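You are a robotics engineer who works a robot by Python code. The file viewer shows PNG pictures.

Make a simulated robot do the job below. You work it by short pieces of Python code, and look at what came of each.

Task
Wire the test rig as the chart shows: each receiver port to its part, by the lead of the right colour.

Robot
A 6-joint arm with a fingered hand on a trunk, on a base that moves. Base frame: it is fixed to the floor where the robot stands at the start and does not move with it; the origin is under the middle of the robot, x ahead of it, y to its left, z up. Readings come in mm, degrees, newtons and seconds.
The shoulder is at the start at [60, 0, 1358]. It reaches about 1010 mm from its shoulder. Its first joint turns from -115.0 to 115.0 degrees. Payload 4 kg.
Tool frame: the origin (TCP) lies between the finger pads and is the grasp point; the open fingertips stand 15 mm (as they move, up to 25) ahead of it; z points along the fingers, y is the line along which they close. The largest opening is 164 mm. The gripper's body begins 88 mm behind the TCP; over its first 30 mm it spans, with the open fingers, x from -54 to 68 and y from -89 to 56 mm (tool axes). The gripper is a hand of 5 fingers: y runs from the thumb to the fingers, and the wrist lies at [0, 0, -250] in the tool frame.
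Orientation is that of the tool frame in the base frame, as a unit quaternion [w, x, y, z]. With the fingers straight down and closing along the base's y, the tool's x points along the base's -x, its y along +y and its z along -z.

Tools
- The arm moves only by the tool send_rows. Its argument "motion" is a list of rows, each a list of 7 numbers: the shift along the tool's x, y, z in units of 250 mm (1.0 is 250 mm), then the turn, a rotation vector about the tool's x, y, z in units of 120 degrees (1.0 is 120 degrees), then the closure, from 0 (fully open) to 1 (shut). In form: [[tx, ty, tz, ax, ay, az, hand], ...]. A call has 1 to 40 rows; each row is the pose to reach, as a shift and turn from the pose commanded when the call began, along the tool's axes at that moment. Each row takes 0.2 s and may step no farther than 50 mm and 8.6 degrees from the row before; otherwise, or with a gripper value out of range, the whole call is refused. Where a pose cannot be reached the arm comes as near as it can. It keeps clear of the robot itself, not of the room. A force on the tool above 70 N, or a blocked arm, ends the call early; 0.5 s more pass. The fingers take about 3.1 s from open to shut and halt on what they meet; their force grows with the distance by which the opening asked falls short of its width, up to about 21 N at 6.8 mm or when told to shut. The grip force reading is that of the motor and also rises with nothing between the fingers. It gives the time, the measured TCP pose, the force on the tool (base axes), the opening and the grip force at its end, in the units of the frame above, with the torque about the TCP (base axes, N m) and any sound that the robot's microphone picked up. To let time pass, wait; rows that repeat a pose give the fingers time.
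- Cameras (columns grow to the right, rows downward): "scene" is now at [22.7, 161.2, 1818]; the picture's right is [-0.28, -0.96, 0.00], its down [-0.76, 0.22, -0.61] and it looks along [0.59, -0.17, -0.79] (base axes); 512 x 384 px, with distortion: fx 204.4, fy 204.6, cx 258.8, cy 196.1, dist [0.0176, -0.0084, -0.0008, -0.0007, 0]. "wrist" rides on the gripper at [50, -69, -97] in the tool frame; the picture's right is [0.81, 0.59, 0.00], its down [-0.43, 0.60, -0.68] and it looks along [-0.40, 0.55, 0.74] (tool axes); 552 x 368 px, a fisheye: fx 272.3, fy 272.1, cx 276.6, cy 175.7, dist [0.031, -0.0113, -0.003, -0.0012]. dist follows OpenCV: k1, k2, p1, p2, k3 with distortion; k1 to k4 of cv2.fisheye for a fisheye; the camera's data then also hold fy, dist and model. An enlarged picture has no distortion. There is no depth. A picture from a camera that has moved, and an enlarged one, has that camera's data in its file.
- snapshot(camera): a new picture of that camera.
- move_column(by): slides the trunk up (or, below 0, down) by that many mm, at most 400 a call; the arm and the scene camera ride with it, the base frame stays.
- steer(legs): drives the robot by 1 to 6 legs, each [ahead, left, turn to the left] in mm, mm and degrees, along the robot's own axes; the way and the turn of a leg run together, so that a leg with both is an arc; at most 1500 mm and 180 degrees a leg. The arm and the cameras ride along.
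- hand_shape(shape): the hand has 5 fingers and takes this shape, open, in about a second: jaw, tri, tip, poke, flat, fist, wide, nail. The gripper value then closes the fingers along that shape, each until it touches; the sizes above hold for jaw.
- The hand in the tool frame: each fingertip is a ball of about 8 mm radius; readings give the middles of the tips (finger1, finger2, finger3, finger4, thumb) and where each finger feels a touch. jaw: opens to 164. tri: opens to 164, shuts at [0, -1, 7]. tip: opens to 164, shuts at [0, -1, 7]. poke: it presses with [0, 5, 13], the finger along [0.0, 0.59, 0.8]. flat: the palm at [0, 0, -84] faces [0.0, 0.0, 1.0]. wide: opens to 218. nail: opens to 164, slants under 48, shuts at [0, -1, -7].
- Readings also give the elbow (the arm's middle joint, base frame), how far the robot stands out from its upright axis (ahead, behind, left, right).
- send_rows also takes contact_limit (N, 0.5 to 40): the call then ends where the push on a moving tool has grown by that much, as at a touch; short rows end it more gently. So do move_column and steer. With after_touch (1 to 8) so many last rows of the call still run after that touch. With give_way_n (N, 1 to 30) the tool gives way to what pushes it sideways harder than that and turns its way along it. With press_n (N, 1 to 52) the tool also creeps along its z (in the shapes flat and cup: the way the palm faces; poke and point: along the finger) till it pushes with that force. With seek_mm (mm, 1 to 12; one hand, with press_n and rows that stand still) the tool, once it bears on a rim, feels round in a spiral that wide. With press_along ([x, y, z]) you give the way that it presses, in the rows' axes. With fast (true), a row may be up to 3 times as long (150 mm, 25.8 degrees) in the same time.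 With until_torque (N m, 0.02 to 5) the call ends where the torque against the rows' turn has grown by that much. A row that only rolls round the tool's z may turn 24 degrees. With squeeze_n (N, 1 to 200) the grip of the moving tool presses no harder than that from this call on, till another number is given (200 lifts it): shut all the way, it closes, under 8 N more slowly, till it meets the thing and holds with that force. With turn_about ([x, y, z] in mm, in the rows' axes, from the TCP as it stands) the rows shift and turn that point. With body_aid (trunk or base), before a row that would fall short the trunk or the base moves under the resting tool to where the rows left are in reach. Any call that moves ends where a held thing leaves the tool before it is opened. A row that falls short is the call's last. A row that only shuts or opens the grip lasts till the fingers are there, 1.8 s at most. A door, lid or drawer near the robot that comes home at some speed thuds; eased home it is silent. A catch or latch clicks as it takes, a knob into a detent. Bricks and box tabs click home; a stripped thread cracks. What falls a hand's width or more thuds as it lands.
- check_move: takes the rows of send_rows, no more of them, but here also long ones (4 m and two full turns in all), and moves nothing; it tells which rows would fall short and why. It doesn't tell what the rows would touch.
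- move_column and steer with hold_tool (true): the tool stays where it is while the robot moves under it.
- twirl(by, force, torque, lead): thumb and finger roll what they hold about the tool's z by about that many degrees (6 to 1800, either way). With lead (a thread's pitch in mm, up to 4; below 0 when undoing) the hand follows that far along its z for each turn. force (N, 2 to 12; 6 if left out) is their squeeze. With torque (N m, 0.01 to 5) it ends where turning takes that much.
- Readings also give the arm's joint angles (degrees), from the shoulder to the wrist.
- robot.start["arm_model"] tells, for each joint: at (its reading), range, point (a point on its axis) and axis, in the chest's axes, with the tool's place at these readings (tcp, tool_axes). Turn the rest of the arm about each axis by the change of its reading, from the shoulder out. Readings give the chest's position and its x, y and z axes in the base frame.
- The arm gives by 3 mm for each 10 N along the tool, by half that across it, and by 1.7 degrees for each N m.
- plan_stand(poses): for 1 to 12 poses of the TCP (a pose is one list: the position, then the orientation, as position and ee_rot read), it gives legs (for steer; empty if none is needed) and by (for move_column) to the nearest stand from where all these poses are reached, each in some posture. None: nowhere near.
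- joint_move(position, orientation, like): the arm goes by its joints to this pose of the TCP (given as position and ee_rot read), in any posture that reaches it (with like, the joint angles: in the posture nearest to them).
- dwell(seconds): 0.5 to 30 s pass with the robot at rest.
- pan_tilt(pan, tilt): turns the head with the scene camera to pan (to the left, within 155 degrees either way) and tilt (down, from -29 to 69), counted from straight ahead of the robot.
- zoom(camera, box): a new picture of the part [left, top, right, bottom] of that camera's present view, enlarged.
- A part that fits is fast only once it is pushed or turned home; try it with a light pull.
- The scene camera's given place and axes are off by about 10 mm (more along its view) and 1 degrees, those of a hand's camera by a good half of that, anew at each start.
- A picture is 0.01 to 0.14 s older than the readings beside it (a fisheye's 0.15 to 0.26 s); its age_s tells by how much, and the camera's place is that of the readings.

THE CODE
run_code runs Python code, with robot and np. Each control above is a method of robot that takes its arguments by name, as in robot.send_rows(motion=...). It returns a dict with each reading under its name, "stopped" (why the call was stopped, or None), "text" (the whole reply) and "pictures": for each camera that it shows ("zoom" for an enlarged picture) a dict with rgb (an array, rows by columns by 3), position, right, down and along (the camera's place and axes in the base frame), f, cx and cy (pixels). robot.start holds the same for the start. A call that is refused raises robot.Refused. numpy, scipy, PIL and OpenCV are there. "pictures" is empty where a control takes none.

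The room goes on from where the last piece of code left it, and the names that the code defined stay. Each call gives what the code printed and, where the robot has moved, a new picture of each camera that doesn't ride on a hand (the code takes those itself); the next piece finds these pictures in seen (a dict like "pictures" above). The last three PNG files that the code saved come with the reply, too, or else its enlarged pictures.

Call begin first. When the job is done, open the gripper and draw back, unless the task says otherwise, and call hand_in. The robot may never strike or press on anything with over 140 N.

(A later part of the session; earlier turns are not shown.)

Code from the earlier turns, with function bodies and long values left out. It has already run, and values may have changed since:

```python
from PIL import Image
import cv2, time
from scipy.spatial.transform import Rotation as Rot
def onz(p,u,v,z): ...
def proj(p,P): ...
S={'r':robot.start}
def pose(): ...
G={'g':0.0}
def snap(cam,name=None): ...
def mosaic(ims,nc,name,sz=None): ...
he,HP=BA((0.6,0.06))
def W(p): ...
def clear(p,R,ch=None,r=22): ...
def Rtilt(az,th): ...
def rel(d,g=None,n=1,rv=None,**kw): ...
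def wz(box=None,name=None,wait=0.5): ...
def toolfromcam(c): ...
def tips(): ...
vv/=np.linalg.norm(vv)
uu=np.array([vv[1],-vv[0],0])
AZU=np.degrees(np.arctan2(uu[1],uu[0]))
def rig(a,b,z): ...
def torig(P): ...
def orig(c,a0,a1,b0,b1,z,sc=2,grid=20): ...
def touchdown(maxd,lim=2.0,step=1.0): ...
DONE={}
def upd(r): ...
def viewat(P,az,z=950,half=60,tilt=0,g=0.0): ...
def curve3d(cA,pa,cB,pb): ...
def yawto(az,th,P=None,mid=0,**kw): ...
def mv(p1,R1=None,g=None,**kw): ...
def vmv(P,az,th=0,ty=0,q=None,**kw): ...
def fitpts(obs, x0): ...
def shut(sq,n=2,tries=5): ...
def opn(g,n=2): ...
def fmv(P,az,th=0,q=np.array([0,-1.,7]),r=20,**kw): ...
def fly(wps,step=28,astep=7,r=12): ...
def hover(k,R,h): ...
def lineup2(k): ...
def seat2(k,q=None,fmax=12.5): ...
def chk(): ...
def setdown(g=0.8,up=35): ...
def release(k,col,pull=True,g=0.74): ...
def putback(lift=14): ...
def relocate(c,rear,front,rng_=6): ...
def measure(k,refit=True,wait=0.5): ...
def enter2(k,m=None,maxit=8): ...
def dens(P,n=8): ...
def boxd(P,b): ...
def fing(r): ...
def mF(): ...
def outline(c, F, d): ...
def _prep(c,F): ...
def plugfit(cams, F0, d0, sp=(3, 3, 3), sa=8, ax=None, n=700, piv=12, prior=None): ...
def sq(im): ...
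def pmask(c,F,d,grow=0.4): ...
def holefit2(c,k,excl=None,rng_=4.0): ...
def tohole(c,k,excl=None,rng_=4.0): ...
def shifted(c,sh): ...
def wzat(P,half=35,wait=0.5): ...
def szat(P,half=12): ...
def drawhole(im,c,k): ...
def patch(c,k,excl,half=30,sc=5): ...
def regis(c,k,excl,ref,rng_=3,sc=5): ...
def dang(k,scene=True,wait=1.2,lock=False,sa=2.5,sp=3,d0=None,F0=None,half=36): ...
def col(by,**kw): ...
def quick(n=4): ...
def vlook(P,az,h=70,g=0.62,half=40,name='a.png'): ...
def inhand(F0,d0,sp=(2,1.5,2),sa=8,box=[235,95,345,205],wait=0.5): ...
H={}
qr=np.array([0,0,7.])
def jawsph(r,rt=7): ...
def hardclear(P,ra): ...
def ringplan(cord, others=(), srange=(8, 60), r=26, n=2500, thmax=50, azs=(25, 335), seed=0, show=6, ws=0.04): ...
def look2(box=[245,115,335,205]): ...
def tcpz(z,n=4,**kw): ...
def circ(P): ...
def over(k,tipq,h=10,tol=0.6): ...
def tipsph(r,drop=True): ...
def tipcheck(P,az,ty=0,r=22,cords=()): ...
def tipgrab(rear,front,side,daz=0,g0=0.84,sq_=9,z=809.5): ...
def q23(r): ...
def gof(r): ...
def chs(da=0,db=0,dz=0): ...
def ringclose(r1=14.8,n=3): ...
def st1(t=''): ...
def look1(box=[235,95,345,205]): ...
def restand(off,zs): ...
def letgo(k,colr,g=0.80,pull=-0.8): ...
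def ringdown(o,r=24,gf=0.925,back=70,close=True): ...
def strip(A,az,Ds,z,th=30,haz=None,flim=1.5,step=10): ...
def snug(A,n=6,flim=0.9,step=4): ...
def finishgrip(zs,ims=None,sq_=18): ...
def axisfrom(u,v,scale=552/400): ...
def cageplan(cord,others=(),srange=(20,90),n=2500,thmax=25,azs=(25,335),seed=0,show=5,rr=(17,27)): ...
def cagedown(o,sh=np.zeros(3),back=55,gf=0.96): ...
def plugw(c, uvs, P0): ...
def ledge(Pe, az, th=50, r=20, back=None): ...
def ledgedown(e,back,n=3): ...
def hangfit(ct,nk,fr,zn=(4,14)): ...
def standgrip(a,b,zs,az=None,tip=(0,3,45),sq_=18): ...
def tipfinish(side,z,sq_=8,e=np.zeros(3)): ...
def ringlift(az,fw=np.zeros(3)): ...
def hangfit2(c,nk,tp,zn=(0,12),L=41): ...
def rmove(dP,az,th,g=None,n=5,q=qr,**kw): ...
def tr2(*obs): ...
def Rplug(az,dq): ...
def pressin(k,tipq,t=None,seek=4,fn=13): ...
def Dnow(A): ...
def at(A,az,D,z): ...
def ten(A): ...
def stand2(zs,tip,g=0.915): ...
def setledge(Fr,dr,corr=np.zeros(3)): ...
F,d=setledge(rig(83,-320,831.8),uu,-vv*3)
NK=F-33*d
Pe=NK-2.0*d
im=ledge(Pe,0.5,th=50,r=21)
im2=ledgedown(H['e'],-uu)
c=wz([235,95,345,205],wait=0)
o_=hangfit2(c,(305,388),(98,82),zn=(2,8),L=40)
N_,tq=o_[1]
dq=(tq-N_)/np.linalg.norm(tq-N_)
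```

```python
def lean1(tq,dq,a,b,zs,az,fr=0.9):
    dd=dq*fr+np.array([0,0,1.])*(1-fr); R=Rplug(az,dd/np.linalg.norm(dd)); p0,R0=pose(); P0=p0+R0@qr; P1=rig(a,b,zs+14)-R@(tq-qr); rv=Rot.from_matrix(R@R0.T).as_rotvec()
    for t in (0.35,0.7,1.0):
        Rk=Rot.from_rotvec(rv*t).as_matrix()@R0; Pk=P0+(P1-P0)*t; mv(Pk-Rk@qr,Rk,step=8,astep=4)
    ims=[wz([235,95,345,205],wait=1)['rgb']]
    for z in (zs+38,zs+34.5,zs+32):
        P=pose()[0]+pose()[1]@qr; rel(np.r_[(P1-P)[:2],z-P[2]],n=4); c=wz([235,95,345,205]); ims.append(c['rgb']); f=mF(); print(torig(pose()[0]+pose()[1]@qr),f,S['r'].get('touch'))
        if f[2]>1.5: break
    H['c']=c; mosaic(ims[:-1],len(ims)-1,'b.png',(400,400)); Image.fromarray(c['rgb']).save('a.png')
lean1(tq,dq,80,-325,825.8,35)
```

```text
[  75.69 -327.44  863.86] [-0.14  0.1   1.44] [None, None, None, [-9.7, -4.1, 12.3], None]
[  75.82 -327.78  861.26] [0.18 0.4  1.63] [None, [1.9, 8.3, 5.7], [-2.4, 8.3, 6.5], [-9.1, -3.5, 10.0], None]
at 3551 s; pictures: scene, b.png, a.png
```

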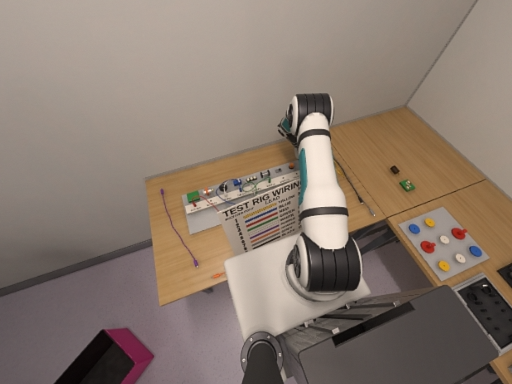

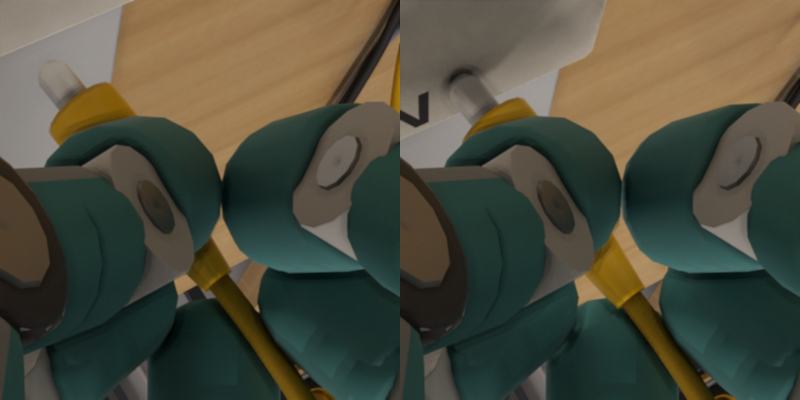

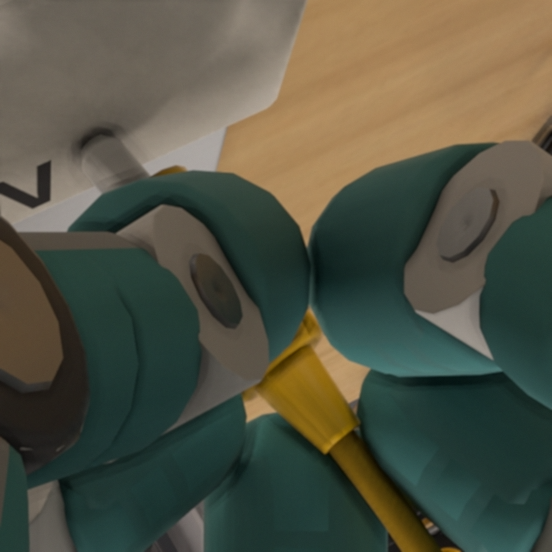

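```python
def rmoveR(dP,R1,n=5,q=qr,**kw):
    p,R=pose(); rv=np.degrees(Rot.from_matrix(R1@R.T).as_rotvec()); rows=[]; n=max(n,int(np.ceil(np.linalg.norm(rv)/6)))
    for k in range(1,n+1):
        t=k/n; Rk=Rot.from_rotvec(np.radians(rv*t)).as_matrix()@R; pk=p+R@q+dP*t-Rk@q
        rows.append([*map(float,R.T@(pk-p)/250),*map(float,R.T@rv*t/120),float(G['g'])])
    return upd(robot.send_rows(motion=rows,**kw))
def lean2(u,v,zs,az):
    c=H['c']; p,R=toolfromcam(c); Pp=onz(c,u,v,zs+2.5); print('pin',torig(Pp),'ring',torig(p+R@qr)); off=(pose()[0]+pose()[1]@qr)-(p+R@qr); off[2]=0
    Rv=Rtilt(AZU+az,0); rv=Rot.from_matrix(pose()[1]@Rv.T).as_rotvec(); ims=[]
    def step(fr,z,n=5):
        rmoveR(np.r_[Pp[:2],z]+off-(pose()[0]+pose()[1]@qr),Rot.from_rotvec(rv*fr).as_matrix()@Rv,n); f=mF(); print(fr,torig(pose()[0]+pose()[1]@qr),f,S['r']['finger_gap'],S['r'].get('touch')); ims.append(wz([235,95,345,205],wait=0)['rgb']); return f
    f=step(0.68,zs+31.5)
    if f[2]<4: f=step(0.35,zs+27,4)
    if f[2]>4: mosaic(ims,len(ims),'a.png',(460,460)); raise RuntimeError('stuck')
    shut(6); step(0,zs+26.5); shut(18); s=touchdown(4,2.0); H['tipz']=pose()[0][2]-zs; print('tipz',bool(s),H['tipz'],mF())
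    rel([0,0,14],n=4); c=wz([245,115,335,205]); H['c']=c; st1('held'); mosaic(ims,len(ims),'b.png',(400,400)); Image.fromarray(c['rgb']).save('a.png')
lean2(104,155,825.8,35)
```

```text
pin [  75.55 -322.22  828.3 ] ring [  75.4  -328.17  859.73]
0.68 [  75.47 -323.55  856.24] [-0.43 -0.04  0.05] 14.0 None
0.35 [  77.3  -320.86  853.05] [-0.43 -0.1   0.88] 14.2 [None, None, [-2.9, 8.2, 4.2], None, None]
shut gap 6.1 ff 4.3 f2 [ 6.7 11.8  6.9] f3 [-8.3  9.4  7.1]
[[7.5, -1.4, 9.0], [5.6, 6.1, 9.5], [-3.2, 7.8, 4.8], [-5.2, -2.3, 7.7], [-0.1, -8.2, 9.3]] [1.06 0.58 2.4 ]
0 [  75.61 -322.93  851.2 ] [-0.77 -0.43  2.35] 5.1 [[6.6, -1.4, 9.1], [3.5, 5.9, 8.8], [-2.8, 7.2, 4.6], [-5.2, -2.3, 7.2], [-0.1, -7.4, 10.4]]
shut gap 5.1 ff 18.0 f2 [6.6 9.9 7.5] f3 [-7.7  7.9  6.6]
[[6.2, -2.6, 8.8], [4.3, 6.7, 8.1], [-3.7, 5.8, 6.4], [-5.5, -1.6, 7.1], [-0.5, -5.5, 8.8]] [0.12 0.08 2.2 ]
tipz True 33.30000000000007 [-0.01  0.36  1.46]
held None 5.8 12.3 [[6.0, -2.1, 9.4], [3.8, 6.0, 8.4], [-2.9, 5.0, 6.1], [-5.3, -2.1, 6.9], [0.6, -6.4, 8.3]] [[6.6, 10.2, 7.1], [0.2, -11.0, 5.2]]
at 3563 s; pictures: scene, b.png, a.png
```

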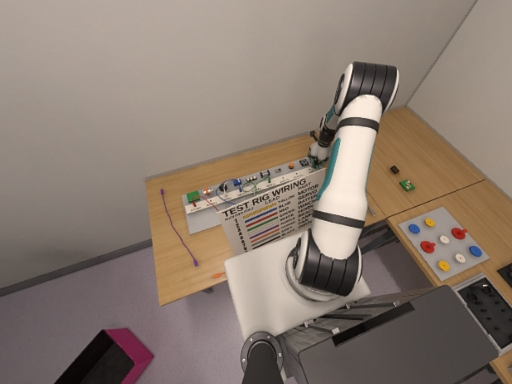

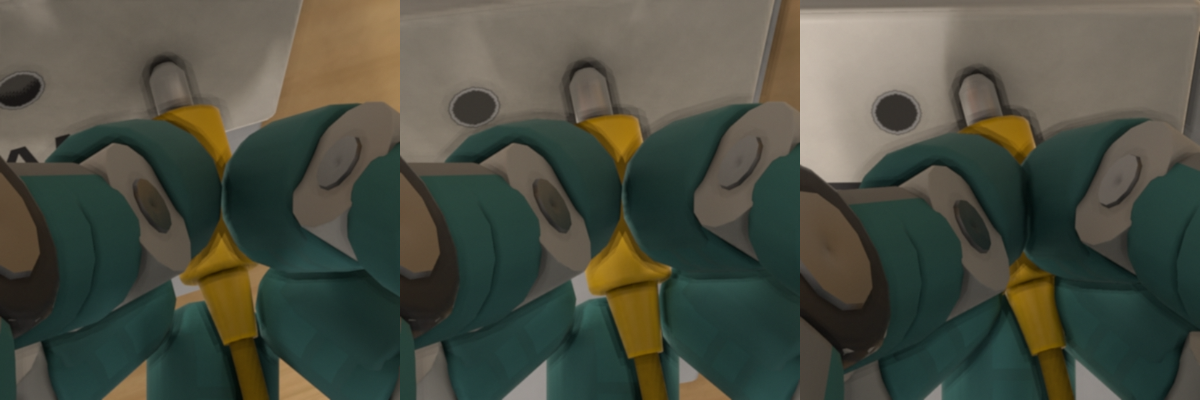

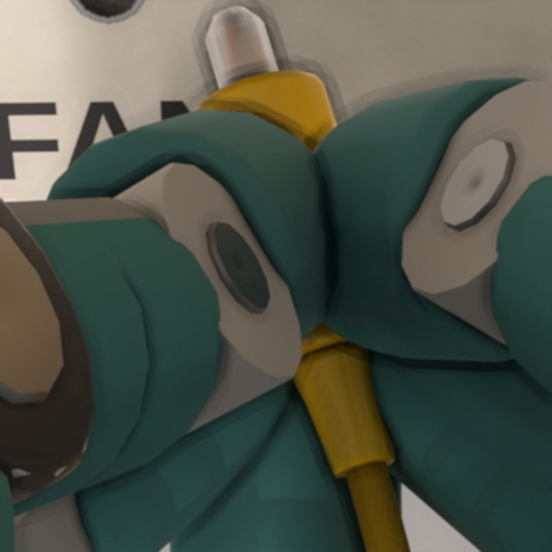

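```python
c=wz([235,95,345,205],wait=0); Image.fromarray(c['rgb']).save('a.png'); st1()
o_=hangfit2(H['c'],(367,466),(237,38),zn=(-6,4),L=39.5)
```

```text
None 5.8 12.3 [[6.0, -2.1, 9.4], [3.8, 6.0, 8.4], [-2.9, 5.0, 6.1], [-5.3, -2.1, 6.9], [0.6, -6.4, 8.3]] [[6.6, 10.2, 7.1], [0.2, -11.0, 5.2]]
neck [ 1.6  5.1 -6. ] tip [  4.8 -16.7  26.8] d [ 0.08 -0.55  0.83] | world tip [  91.6 -317.2  844.9] dir [ 0.5   0.25 -0.83]
neck [ 0.6  6.9 -4. ] tip [  4.5 -16.2  27.8] d [ 0.1  -0.59  0.81] | world tip [  91.  -317.2  843.8] dir [ 0.53  0.26 -0.8 ]
neck [-0.3  8.7 -2. ] tip [  4.2 -15.8  28.7] d [ 0.11 -0.62  0.78] | world tip [  90.5 -317.2  843. ] dir [ 0.57  0.27 -0.78]
neck [-1.3 10.5  0. ] tip [  4.  -15.5  29.3] d [ 0.13 -0.66  0.74] | world tip [  90.2 -317.2  842.4] dir [ 0.61  0.27 -0.74]
neck [-2.3 12.3  2. ] tip [  3.9 -15.4  29.5] d [ 0.16 -0.7   0.7 ] | world tip [  90.  -317.2  842.1] dir [ 0.66  0.28 -0.7 ]
neck [-3.2 14.1  4. ] tip [  4.1 -15.6  28.9] d [ 0.19 -0.75  0.63] | world tip [  90.4 -317.2  842.7] dir [ 0.72  0.28 -0.63]
at 3563 s; pictures: a.png
```

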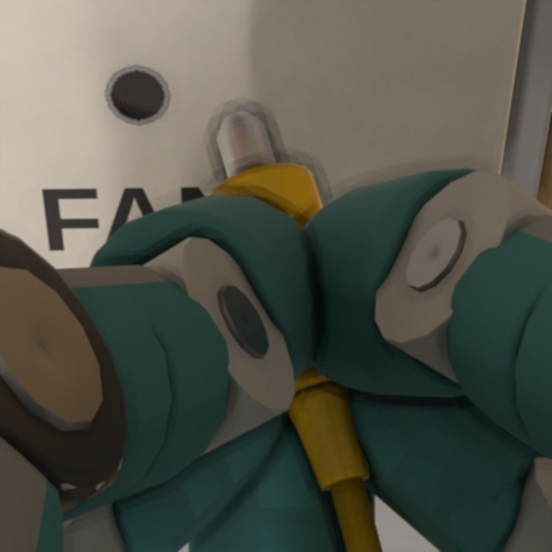

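```python
tq=np.array([4,-15.5,30.5])
vmv(rig(60,-320,880),25,0,0,qr,step=10); vmv(rig(-50,-300,870),10,0,0,qr,step=12); st1()
c=wz([180,20,420,260]); im=orig(c,-90,10,-350,-250,805,552/100,10)
mosaic([c['rgb'],im[:552,:552]],2,'a.png'); print(clear(*pose(),r=14))
```

```text
None 5.8 12.5 [[6.0, -2.2, 8.8], [3.7, 5.4, 8.2], [-2.5, 4.3, 6.9], [-5.2, -2.4, 6.9], [0.1, -5.8, 8.3]] [[6.6, 10.2, 7.1], [0.2, -11.0, 5.2]]
{'q': array([ 41.,  43., 114.,  -0.,  24., 129.]), 'm': 33.2, 'chart': 49.0, 'wall': 303.0, 'table': 59.9}
at 3568 s; pictures: scene, a.png
```

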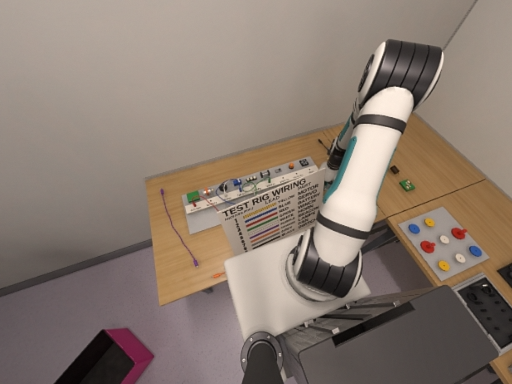

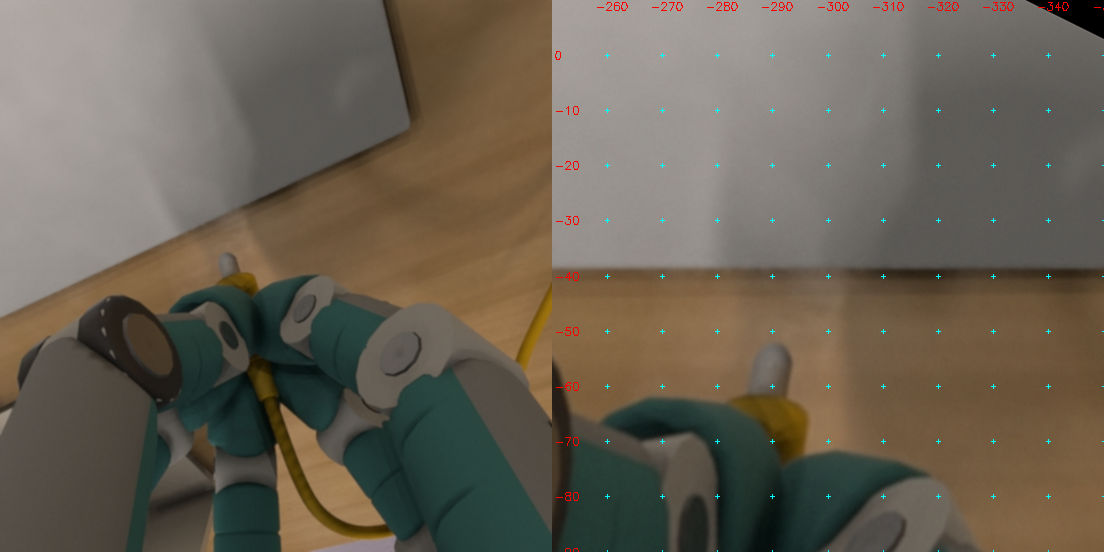

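```python
def stepstand(tq,b,az,loose=False,edge=-37.5):
    ims=[]; vmv(rig(edge-6,b,815),az,0,0,tq,step=10); c=wz([235,95,345,205]); p,R=toolfromcam(c); t=torig(p+R@tq); print('pin',t)
    rel(uu*(edge-5-t[0])+[0,0,-(t[2]-809)],n=3); s=touchdown(7,1.5); z0=pose()[0][2]-803; print(bool(s),z0,mF()); ims.append(wz([235,95,345,205],wait=0)['rgb'])
    upd(robot.send_rows(motion=[[0,0,0,0,0,0,G['g']]]*2,squeeze_n=3))
    off=pose()[1]@np.r_[tq[:2],0]+uu*2.5
    for k in range(3):
        dz=(803+33.5-pose()[0][2])/(3-k) if k else 0
        rel(off/3+[0,0,dz],n=4); f=mF(); print(round(pose()[0][2]-803,1),f,S['r']['finger_gap'],S['r']['finger_force']); ims.append(wz([235,95,345,205],wait=0)['rgb'])
        if np.linalg.norm(f)>7: break
    mosaic(ims,len(ims),'a.png',(400,400))
stepstand(tq,-301,10)
```

```text
pin [ -44.36 -300.1   815.57]
True 32.5 [0.45 0.09 0.13]
33.7 [-4.63  0.03  4.67] 5.3 2.8
36.6 [-7.7  -0.57 10.93] 5.2 2.6
at 3579 s; pictures: scene, a.png
```

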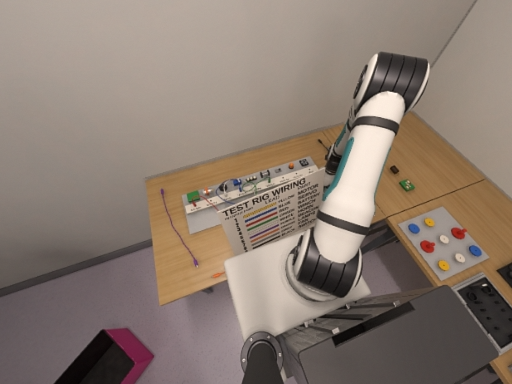

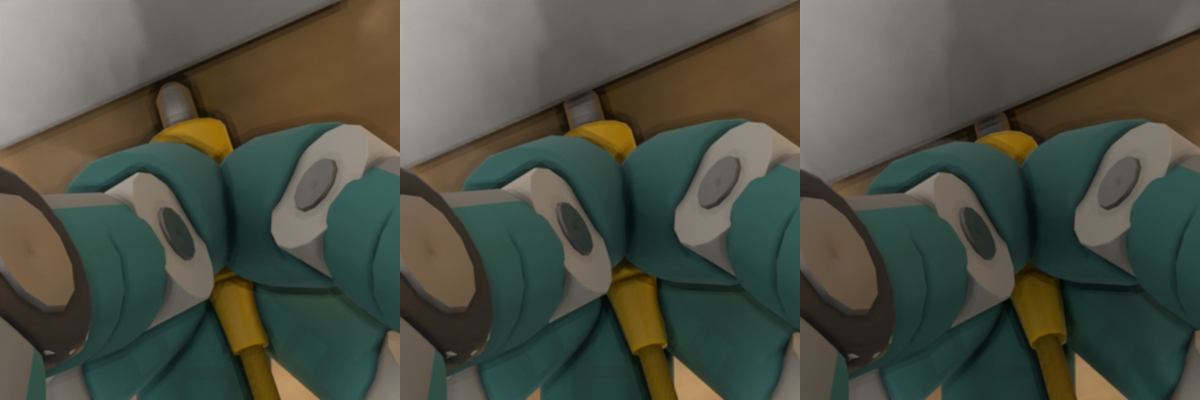

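```python
rel(-uu*1.5+[0,0,2.5],n=2); print(mF(),pose()[0][2]-803)
upd(robot.send_rows(motion=[[0,0,0,0,0,0,0.92]]*2,squeeze_n=3)); G['g']=0.92; print(mF(),pose()[0][2]-803,S['r']['finger_gap'],torig(pose()[0])); c=wz([235,95,345,205],wait=0); Image.fromarray(c['rgb']).save('a.png'); print(torig(toolfromcam(c)[0]))
```

```text
[-3.89  0.02  5.23] 36.60000000000002
[-1.18  0.09  1.55] 36.200000000000045 11.7 [ -49.02 -300.95  839.2 ]
[ -48.92 -300.03  839.41]
at 3582 s; pictures: scene, a.png
```

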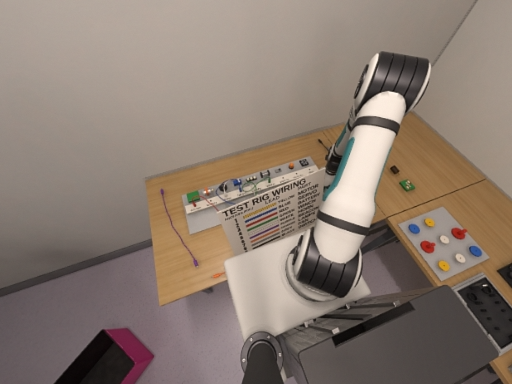

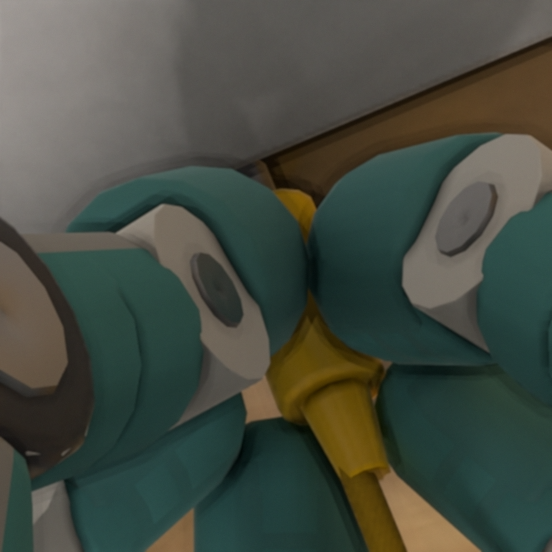

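```python
Pp=torig(onz(c,254,176,808)); print(Pp); p=torig(toolfromcam(c)[0])
rel(uu*(-40.3-p[0])+vv*np.clip(Pp[1]-p[1],-3,3)+[0,0,-2.5],n=6); print(mF(),pose()[0][2]-803,S['r'].get('touch')); im0=wz([245,115,335,205],wait=0)['rgb']
shut(18); rel(-uu*2+[0,0,1],n=2); s=touchdown(4,2.0); H['tipz']=pose()[0][2]-803; print(bool(s),H['tipz'],mF())
rel([0,0,18],n=4); c=wz([245,115,335,205]); H['c']=c; st1('held'); mosaic([im0,c['rgb']],2,'a.png')
```

```text
[ -39.28 -299.77  808.  ]
[-0.46  0.2  -0.03] 32.299999999999955 [None, [3.7, 8.1, 6.5], [-5.0, 6.4, 8.1], None, None]
shut gap 1.8 ff 17.9 f2 [7.9 9.8 6.8] f3 [-7.5 10.9  6.9]
[[5.7, -0.7, 6.6], [4.9, 7.2, 7.2], [-5.0, 7.1, 8.4], [-5.0, -1.1, 8.8], [1.1, -3.8, 6.7]] [-1.52  0.55  0.6 ]
True 32.60000000000002 [ 0.08 -0.22  0.72]
held None 2.1 17.8 [[6.5, -0.7, 7.2], [4.6, 7.0, 6.9], [-4.6, 6.7, 7.8], [-4.8, -1.6, 7.7], [1.5, -4.5, 6.6]] [[7.9, 9.8, 6.8], [-0.2, -8.1, 7.0]]
at 3589 s; pictures: scene, a.png
```

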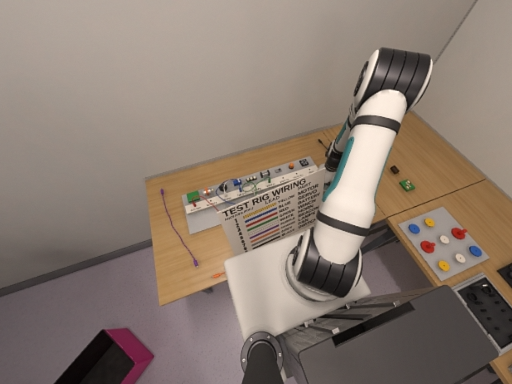

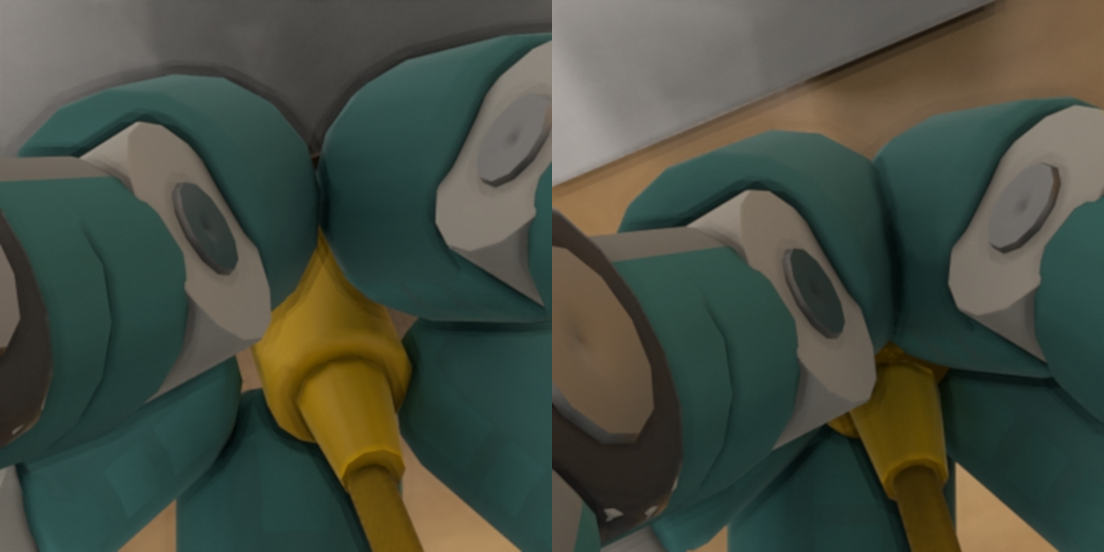

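```python
tipq,dq=axisfrom(362,478,1.0); print(dq)
tests=[((86,228,843),315,0),((86,228,843),280,0),((86,228,843),100,0),((0,152,843),120,0),((0,152,843),270,0),((-186,500,835),135,56),((-40,354,850),135,40),((-120,430,850),135,0),((60,240,1280),300,0),((-150,470,1180),300,0),((0,-350,1200),20,0),((250,0,1120),100,0)]
for db,dz in ((0,0),(0,100),(170,0),(170,100)):
    o=[]
    for P,az,th in tests:
        R=Rtilt(AZU+az,th); cl=clear(rig(*P)-R@qr,R,ch=chs(db=db,dz=dz),r=14); o.append(None if cl is None else (int(cl['m']),int(cl['chart'])))
    print(db,dz,o)
```

```text
neck [ 2.2  3.  -9.4] ring [0.1 1.9 6.7] tip [-2.2  0.7 32.6] tilt 8.4
[-0.13 -0.07  0.99]
0 0 [(47, 142), (47, 142), (47, 142), (27, 70), (27, 70), (22, 81), (28, 119), (42, 165), (3, 249), (16, 248), (13, 174), (13, 233)]
0 100 [(55, 151), (55, 151), (55, 151), (35, 74), (35, 74), (23, 87), (31, 128), (50, 173), (16, 251), (28, 248), (25, 174), (23, 299)]
170 0 [(38, 149), (38, 149), (38, 149), (22, 72), (22, 72), (23, 114), (28, 130), (18, 179), (5, 236), (14, 236), (2, 174), (10, 219)]
170 100 [(43, 158), (46, 158), (46, 158), (30, 74), (30, 74), (24, 120), (31, 130), (26, 180), (19, 251), (17, 248), (13, 174), (20, 288)]
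at 3589 s; pictures: none, as the robot has not moved
```

```python
S['heard']=None
def goway(L,step=20,flim=2.0):
    for P,az in L:
        r=vmv(rig(*P),az,0,0,qr,step=step,astep=6); f=mF(); print(P,az,f,S['r']['finger_force'],S['heard'],r['stopped'])
        if np.linalg.norm(f)>flim or r['stopped'] or S['heard']: raise RuntimeError('stop')
goway([((-40,-340,950),30),((0,-380,1080),70)])
col(100)
goway([((50,-400,1230),110),((70,-380,1290),150),((110,-150,1290),200),((110,100,1290),250)])
s_=szat(rig(100,100,1000),90); c=W(snap('wrist')); Image.fromarray(c['rgb']).save('a.png')
```

```text
(-40, -340, 950) 30 [-0.16  0.14 -0.21] 17.8 None None
(0, -380, 1080) 70 [ 0.11 -0.22 -0.37] 18.3 None None
(50, -400, 1230) 110 [ 0.04  0.12 -0.45] 18.3 None None
(70, -380, 1290) 150 [ 0.37  0.01 -0.3 ] 18.3 None None
(110, -150, 1290) 200 [-0.22 -0.01 -0.16] 17.4 None None
(110, 100, 1290) 250 [-0.09 -0.1  -0.01] 18.0 None None
at 3610 s; pictures: scene, b.png, a.png
```

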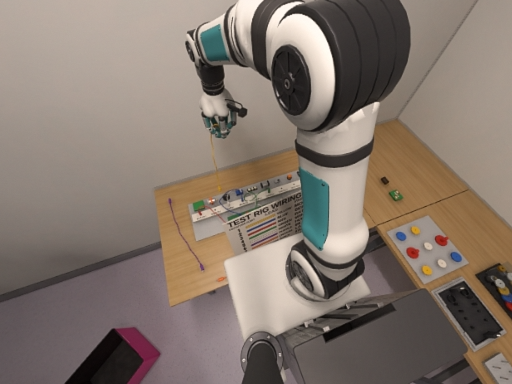

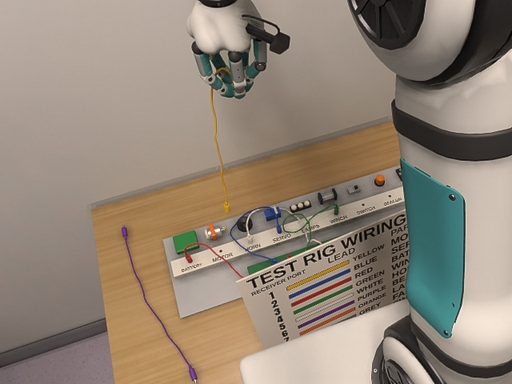

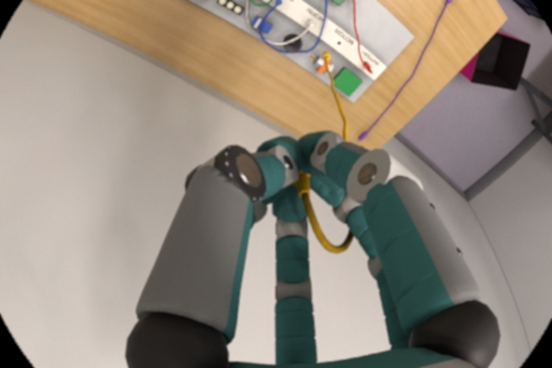

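```python
goway([((60,300,1290),290),((-125,430,1270),320),((-125,430,1150),320),((-60,375,1090),320),((10,310,1020),320),((70,245,965),320)],step=18)
c=W(snap('wrist')); c1=wzat(HP['MOTOR']+[0,0,25],70); Image.fromarray(np.hstack([cv2.resize(c['rgb'],(828,552)),c1['rgb']])).save('a.png'); s_=szat(rig(0,320,860),55)
```

```text
(60, 300, 1290) 290 [-0.17 -0.45 -0.08] 18.1 None None
(-125, 430, 1270) 320 [ 0.05 -0.23 -0.22] 18.1 None None
(-125, 430, 1150) 320 [ 0.23  0.26 -0.01] 17.9 None None
(-60, 375, 1090) 320 [-0.41  0.03 -0.27] 18.5 None None
(10, 310, 1020) 320 [ 0.12 -0.09 -0.23] 18.0 None None
(70, 245, 965) 320 [-0.47  0.33 -0.25] 18.2 None None
at 3632 s; pictures: scene, a.png, b.png
```

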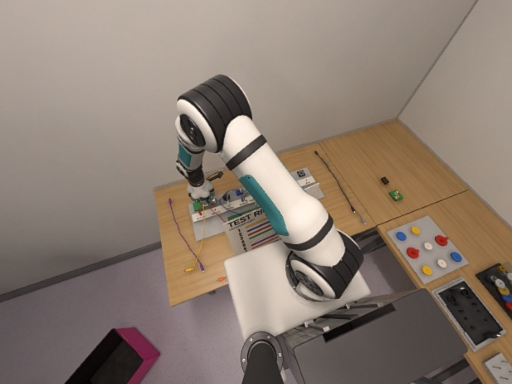

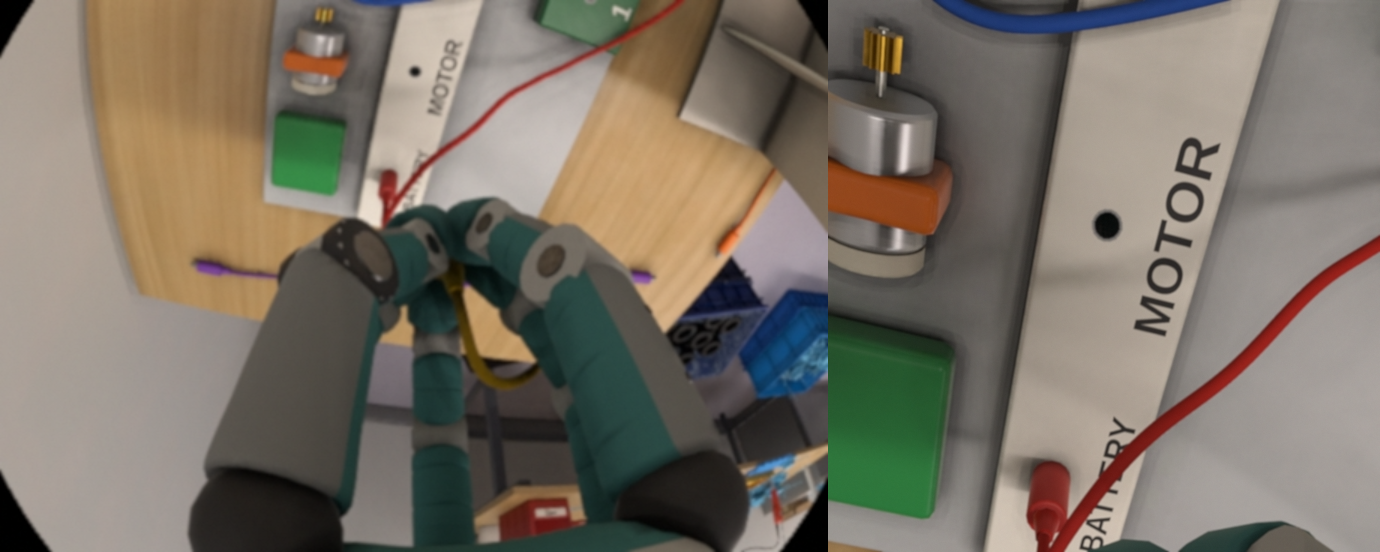

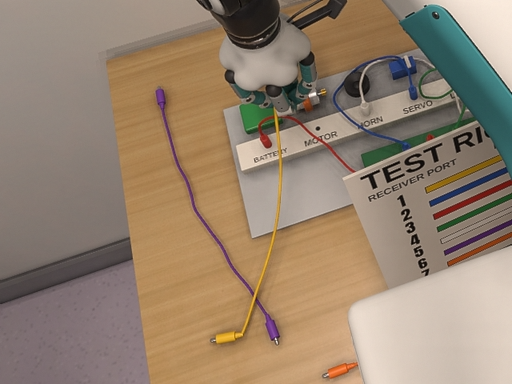

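```python
def approach(k,R,tipq,L):
    for P in L:
        r=mv(rig(*P)-R@tipq,R,step=9); f=mF(); print(P,f,S['heard'])
        if np.linalg.norm(f)>2.5 or r['stopped'] or S['heard']: raise RuntimeError('stop')
    H['sh']=0; t,ims=over(k,tipq,h=12); c=wz([190,30,430,270],wait=0); mosaic([ims[-1],c['rgb']],2,'a.png'); return t
Rm=Rplug(320,dq); t=approach('MOTOR',Rm,tipq,[(94,214,925),(94,214,875),(92,217,848),(86,228,842)])
```

```text
(94, 214, 925) [ 0.12 -0.14 -0.15] None
(94, 214, 875) [-0.06 -0.21 -0.21] None
(92, 217, 848) [0.27 0.26 0.07] None
(86, 228, 842) [ 0.14 -0.14  0.24] None
tip [-1.  1. 19.] hole 68
tip [-0.8 -0.2 10.1] hole 50
tip [ 0.2  0.8 10.9] hole 63
at 3647 s; pictures: scene, a.png
```

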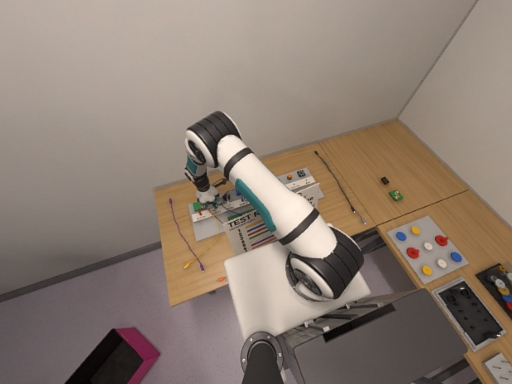

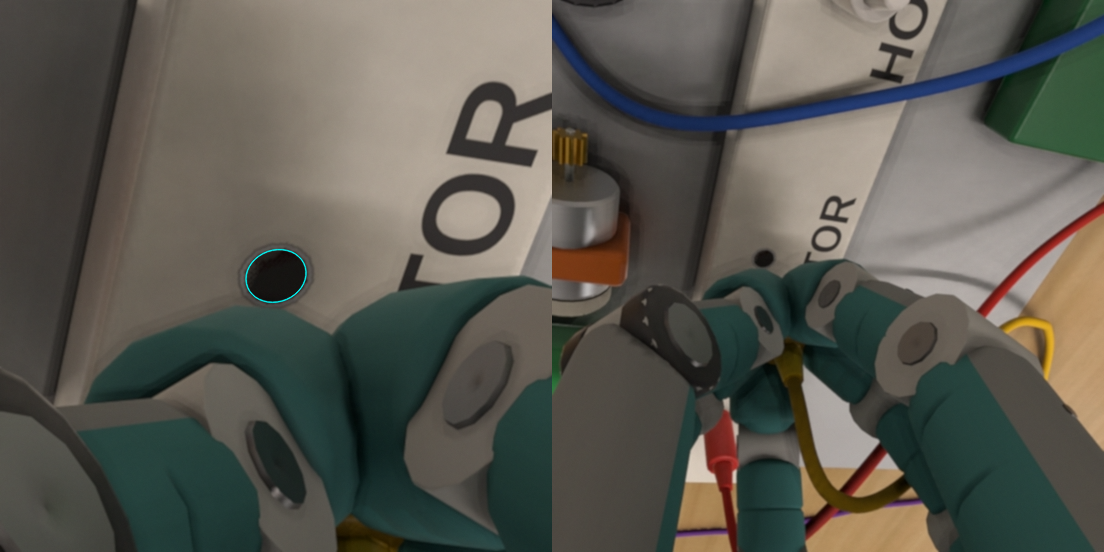

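```python
ok=pressin('MOTOR',tipq,t)
if ok: letgo('MOTOR','yellow',g=0.80)
else: Image.fromarray(wz([225,95,355,225])['rgb']).save('a.png')
```

```text
touch at depth 0.8 [ 0.91 -0.85  3.7 ]
   >> heard: snap
stopped in row 3: it sank and bears again, or is held from two sides; the commanded pose is now the measured one depth 7.5 [-0.42  0.4  -6.7 ] [ 0.82 -0.92  6.39] heard: snap 2.2 17.8
pull [-0.82  1.31 -2.73] tcp z 850.1 None
open [-0.02 -0.31  0.25] None
None [ 0.38 -0.16 -0.53]
[ 0.27 -0.26  0.29] None
at 3669 s; pictures: scene, a.png
```

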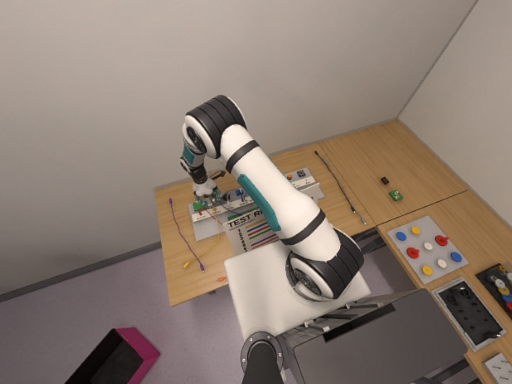

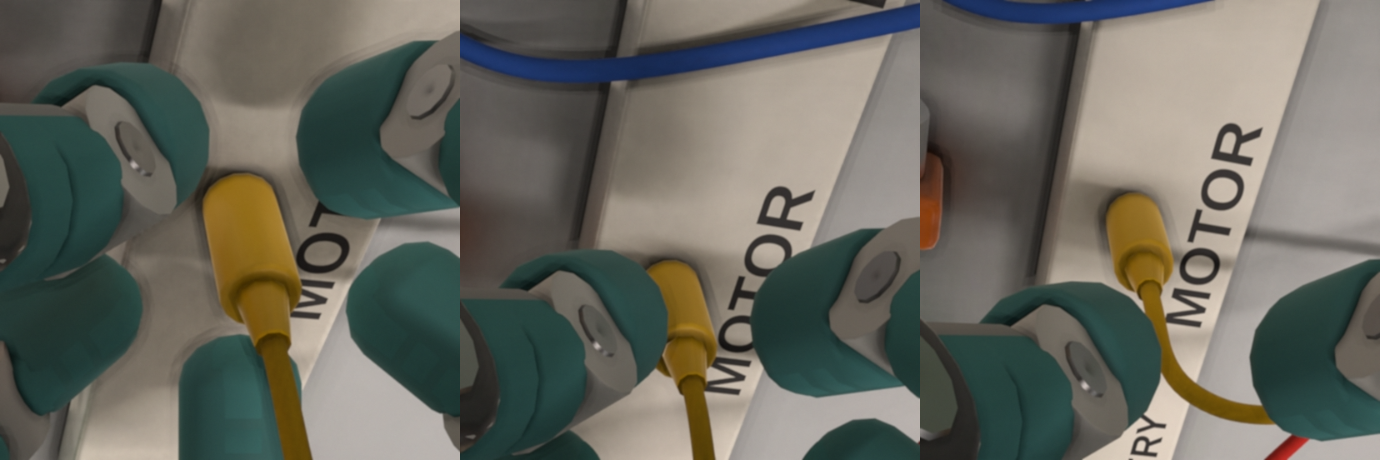

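```python
opn(0.72,2)
for i in range(3):
    r=rel([0,0,25],n=5,contact_limit=2.0); print(r['stopped'],mF(),S['heard'])
    if r['stopped']: raise RuntimeError
vmv(rig(60,300,1040),320,0,0,qr); opn(0.0); yawto(70,0,rig(20,360,1040))
cA=viewat(rig(-30,320,840),70,z=1020,half=125); cB=szat(rig(-20,320,840),40)
print(torig(cA['position']),torig(cB['position'])); Image.fromarray(cA['rgb']).save('a.png')
```

```text
None [ 0.   -0.17  0.1 ] None
None [-0.56  0.25  0.09] None
None [-0.01  0.   -0.2 ] None
[  94.24  414.32 1114.43] [-446.46  176.38 1785.43]
at 3691 s; pictures: scene, b.png, a.png
```

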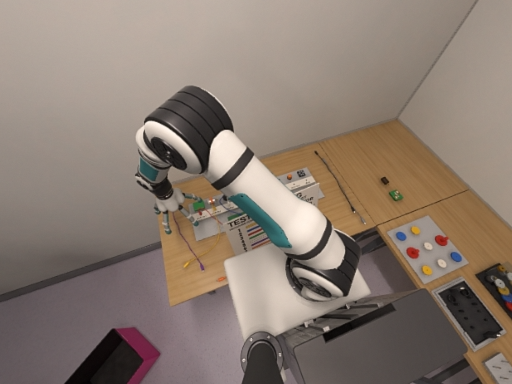

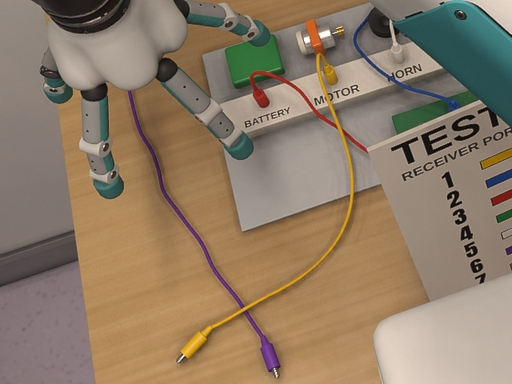

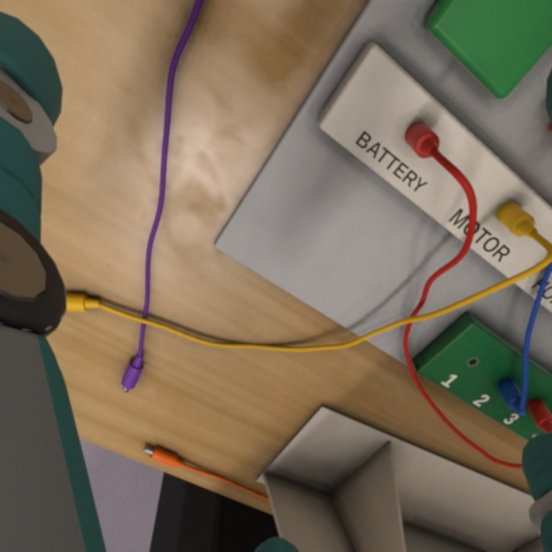

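```python
pa=[(100,303),(140,319),(180,333),(215,344),(260,348),(310,349),(350,345),(380,331),(410,320),(445,310),(480,295),(515,279),(545,263)]
pb=[(211,327),(240,312),(275,292),(305,274),(325,256),(341,235),(351,210),(353,185),(348,155),(340,128),(330,102),(322,78),(319,58)]
cv=curve3d(cA,pa,cB,pb); print(cv.round(1))
pur=np.array([torig(onz(cA,u,v,805.5)) for u,v in [(140,358),(146,320),(150,245),(162,200),(167,130),(175,60),(198,0)]]); print(pur.round(0))
redc=curve3d(cA,[(440,160),(468,195),(470,235),(455,265),(430,285),(415,320),(407,355)],cB,[(253,82),(265,73),(285,80),(300,100),(320,118),(345,135),(366,150)]); print(redc.round(0))
```

```text
[[-122.9  406.1  805.8    0.3]
 [-118.8  376.1  806.6    0.1]
 [-112.8  344.8  807.     0.2]
 [-106.8  317.4  807.1    0.1]
 [ -92.5  284.5  803.5    0.1]
 [ -67.4  254.3  810.3    0.1]
 [ -40.9  238.6  823.3    0.1]
 [ -16.4  234.1  831.3    0.1]
 [   6.4  232.5  845.1    0.1]
 [  29.3  232.9  863.8    0.1]
 [  50.   233.5  876.5    0.1]
 [  67.9  232.4  884.9    0. ]
 [  82.   230.3  888.     0.3]]
[[-154.  360.  806.]
 [-118.  372.  806.]
 [ -62.  395.  806.]
 [ -31.  402.  806.]
 [   7.  417.  806.]
 [  39.  429.  806.]
 [  67.  431.  806.]]
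[[ 82. 259. 772.   0.]
 [ 83. 289. 888.   0.]
 [ 70. 269. 881.   0.]
 [ 62. 288. 921.   0.]
 [ 35. 251. 860.   0.]
 [  7. 227. 840.   0.]
 [-15. 214. 846.   0.]]
at 3691 s; pictures: none, as the robot has not moved
```

```python
DONE['MOTOR']='yellow'
redc=np.array([torig(onz(cA,u,v,z)) for (u,v),z in zip([(440,160),(468,195),(470,235),(455,265),(430,285),(415,320),(407,355),(420,390),(450,430)],[868,888,882,872,858,843,838,836,838])]); print(redc.round(0))
print(np.array([proj(cB,rig(*P)) for P in redc]).round(0).tolist())
ycord=np.vstack([cv[:,:3],[[86,229,875],[86,228,860]]]); sl=np.r_[0,np.cumsum(np.linalg.norm(np.diff(ycord,axis=0),axis=1))]; print(sl.round(0))
res=ringplan(ycord,[redc],srange=(190,310),r=21,n=2500,azs=(150,215),thmax=42,ws=0.0)
```

```text
[[ 85. 302. 868.]
 [ 83. 289. 888.]
 [ 70. 269. 882.]
 [ 54. 256. 872.]
 [ 34. 249. 858.]
 [  8. 228. 843.]
 [-18. 208. 838.]
 [-37. 173. 836.]
 [-53. 122. 838.]]
[[255.0, 86.0], [263.0, 75.0], [286.0, 82.0], [304.0, 96.0], [318.0, 115.0], [347.0, 137.0], [373.0, 154.0], [411.0, 160.0], [463.0, 156.0]]
[  0.  30.  62.  90. 126. 166. 199. 226. 252. 282. 306. 326. 341. 354. 369.]
score s az th ty | angle cord hard other | point | m chart
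[[  2.8 299.1 182.   25.    5.5  33.8   3.3  11.    3.6  43.9 233.3 872.8  26.9 150. ]
 [  2.6 302.6 180.4  28.    5.6  32.4   3.1   9.9   3.5  46.9 233.4 874.6  22.4 154. ]
 [  2.5 304.6 181.   27.8   7.   33.5   3.1   9.3   3.9  48.6 233.4 875.6  22.6 156. ]
 [  2.5 303.7 182.1  31.3   7.3  29.6   3.1   8.5   4.1  47.8 233.4 875.2  17.3 156. ]
 [  2.4 302.4 180.   32.    4.5  28.3   3.1   9.3   3.4  46.8 233.4 874.5  16.1 155. ]
 [  2.3 297.6 180.8  29.1   3.7  29.6   2.9  11.    3.2  42.6 233.2 872.   20.6 150. ]]
at 3691 s; pictures: none, as the robot has not moved
```

```python
o=res[0]; S['heard']=None
ringdown(o,r=21,gf=0.95); im0=np.array(Image.open('a.png'))
for tr in range(2):
    if not rel([0,0,14],n=5)['stopped']: break
c=wz([215,65,375,225]); st1(); print(mF())
Image.fromarray(np.hstack([im0,cv2.resize(c['rgb'],(460,460))])).save('a.png')
```

```text
corr [-0.79 -0.6   0.26]
None None [ 0.11 -0.19 -0.15]
closed None 7.1 0.0 None [[7.8, 9.7, 6.9], [0.0, -12.1, 6.4]]
 None 7.8 0.1 None [[7.8, 9.7, 6.9], [-0.6, -13.6, 6.7]]
[ 0.27 -0.36  0.2 ]
at 3711 s; pictures: scene, a.png
```

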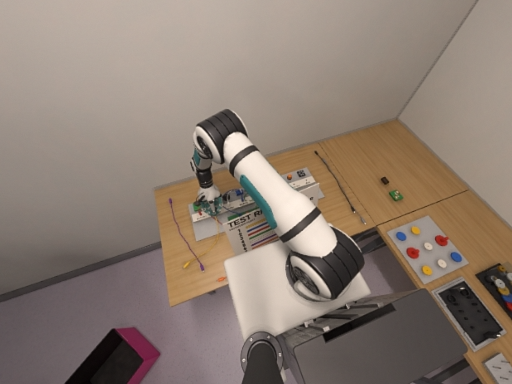

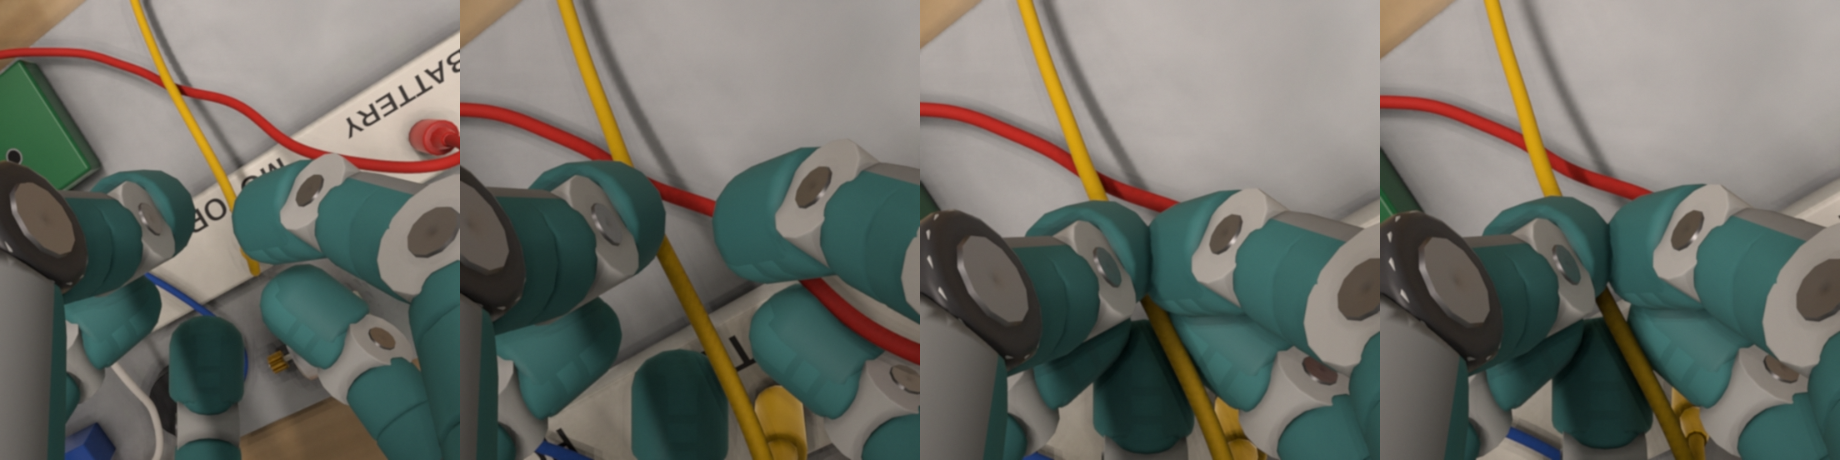

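```python
A=HP['MOTOR']+[0,0,33]
def strip2(A,L,flim=2.2,step=6):
    ims=[]
    for az,D,z,th in L:
        for tr in range(2):
            r=vmv(at(A,az,D,z),az,th,0,qr,step=step,astep=4)
            if not r['stopped']: break
        T=ten(A); f=mF(); print(az,round(Dnow(A)),'T',round(T,2),f,S['r']['finger_gap'],S['r'].get('touch'),S['heard']); ims.append(wz([205,50,385,230],wait=0)['rgb'])
        if np.linalg.norm(f)>flim or S['heard']: break
    mosaic(ims,min(4,len(ims)),'a.png',(400,400))
strip2(A,[(176,80,890,30),(168,120,888,38),(158,160,880,45),(150,200,872,50),(145,235,868,54),(142,265,866,55),(141,290,864,55),(140,310,860,55)])
```

```text
176 79 T 1.06 [ 1.04 -0.32 -0.24] 7.8 None None
168 123 T 0.21 [ 0.16 -0.16 -0.1 ] 8.3 None None
158 157 T 0.25 [ 0.18 -0.19 -0.13] 8.3 None None
150 202 T 0.27 [ 0.29 -0.04 -0.06] 8.3 None None
145 234 T 0.17 [ 0.06 -0.21 -0.18] 8.3 None None
142 265 T -0.02 [ 0.04  0.08 -0.05] 8.3 None None
141 290 T 0.08 [ 0.06 -0.06  0.04] 7.8 None None
140 310 T 0.69 [ 0.48 -0.5   0.44] 7.8 None None
at 3731 s; pictures: scene, a.png
```

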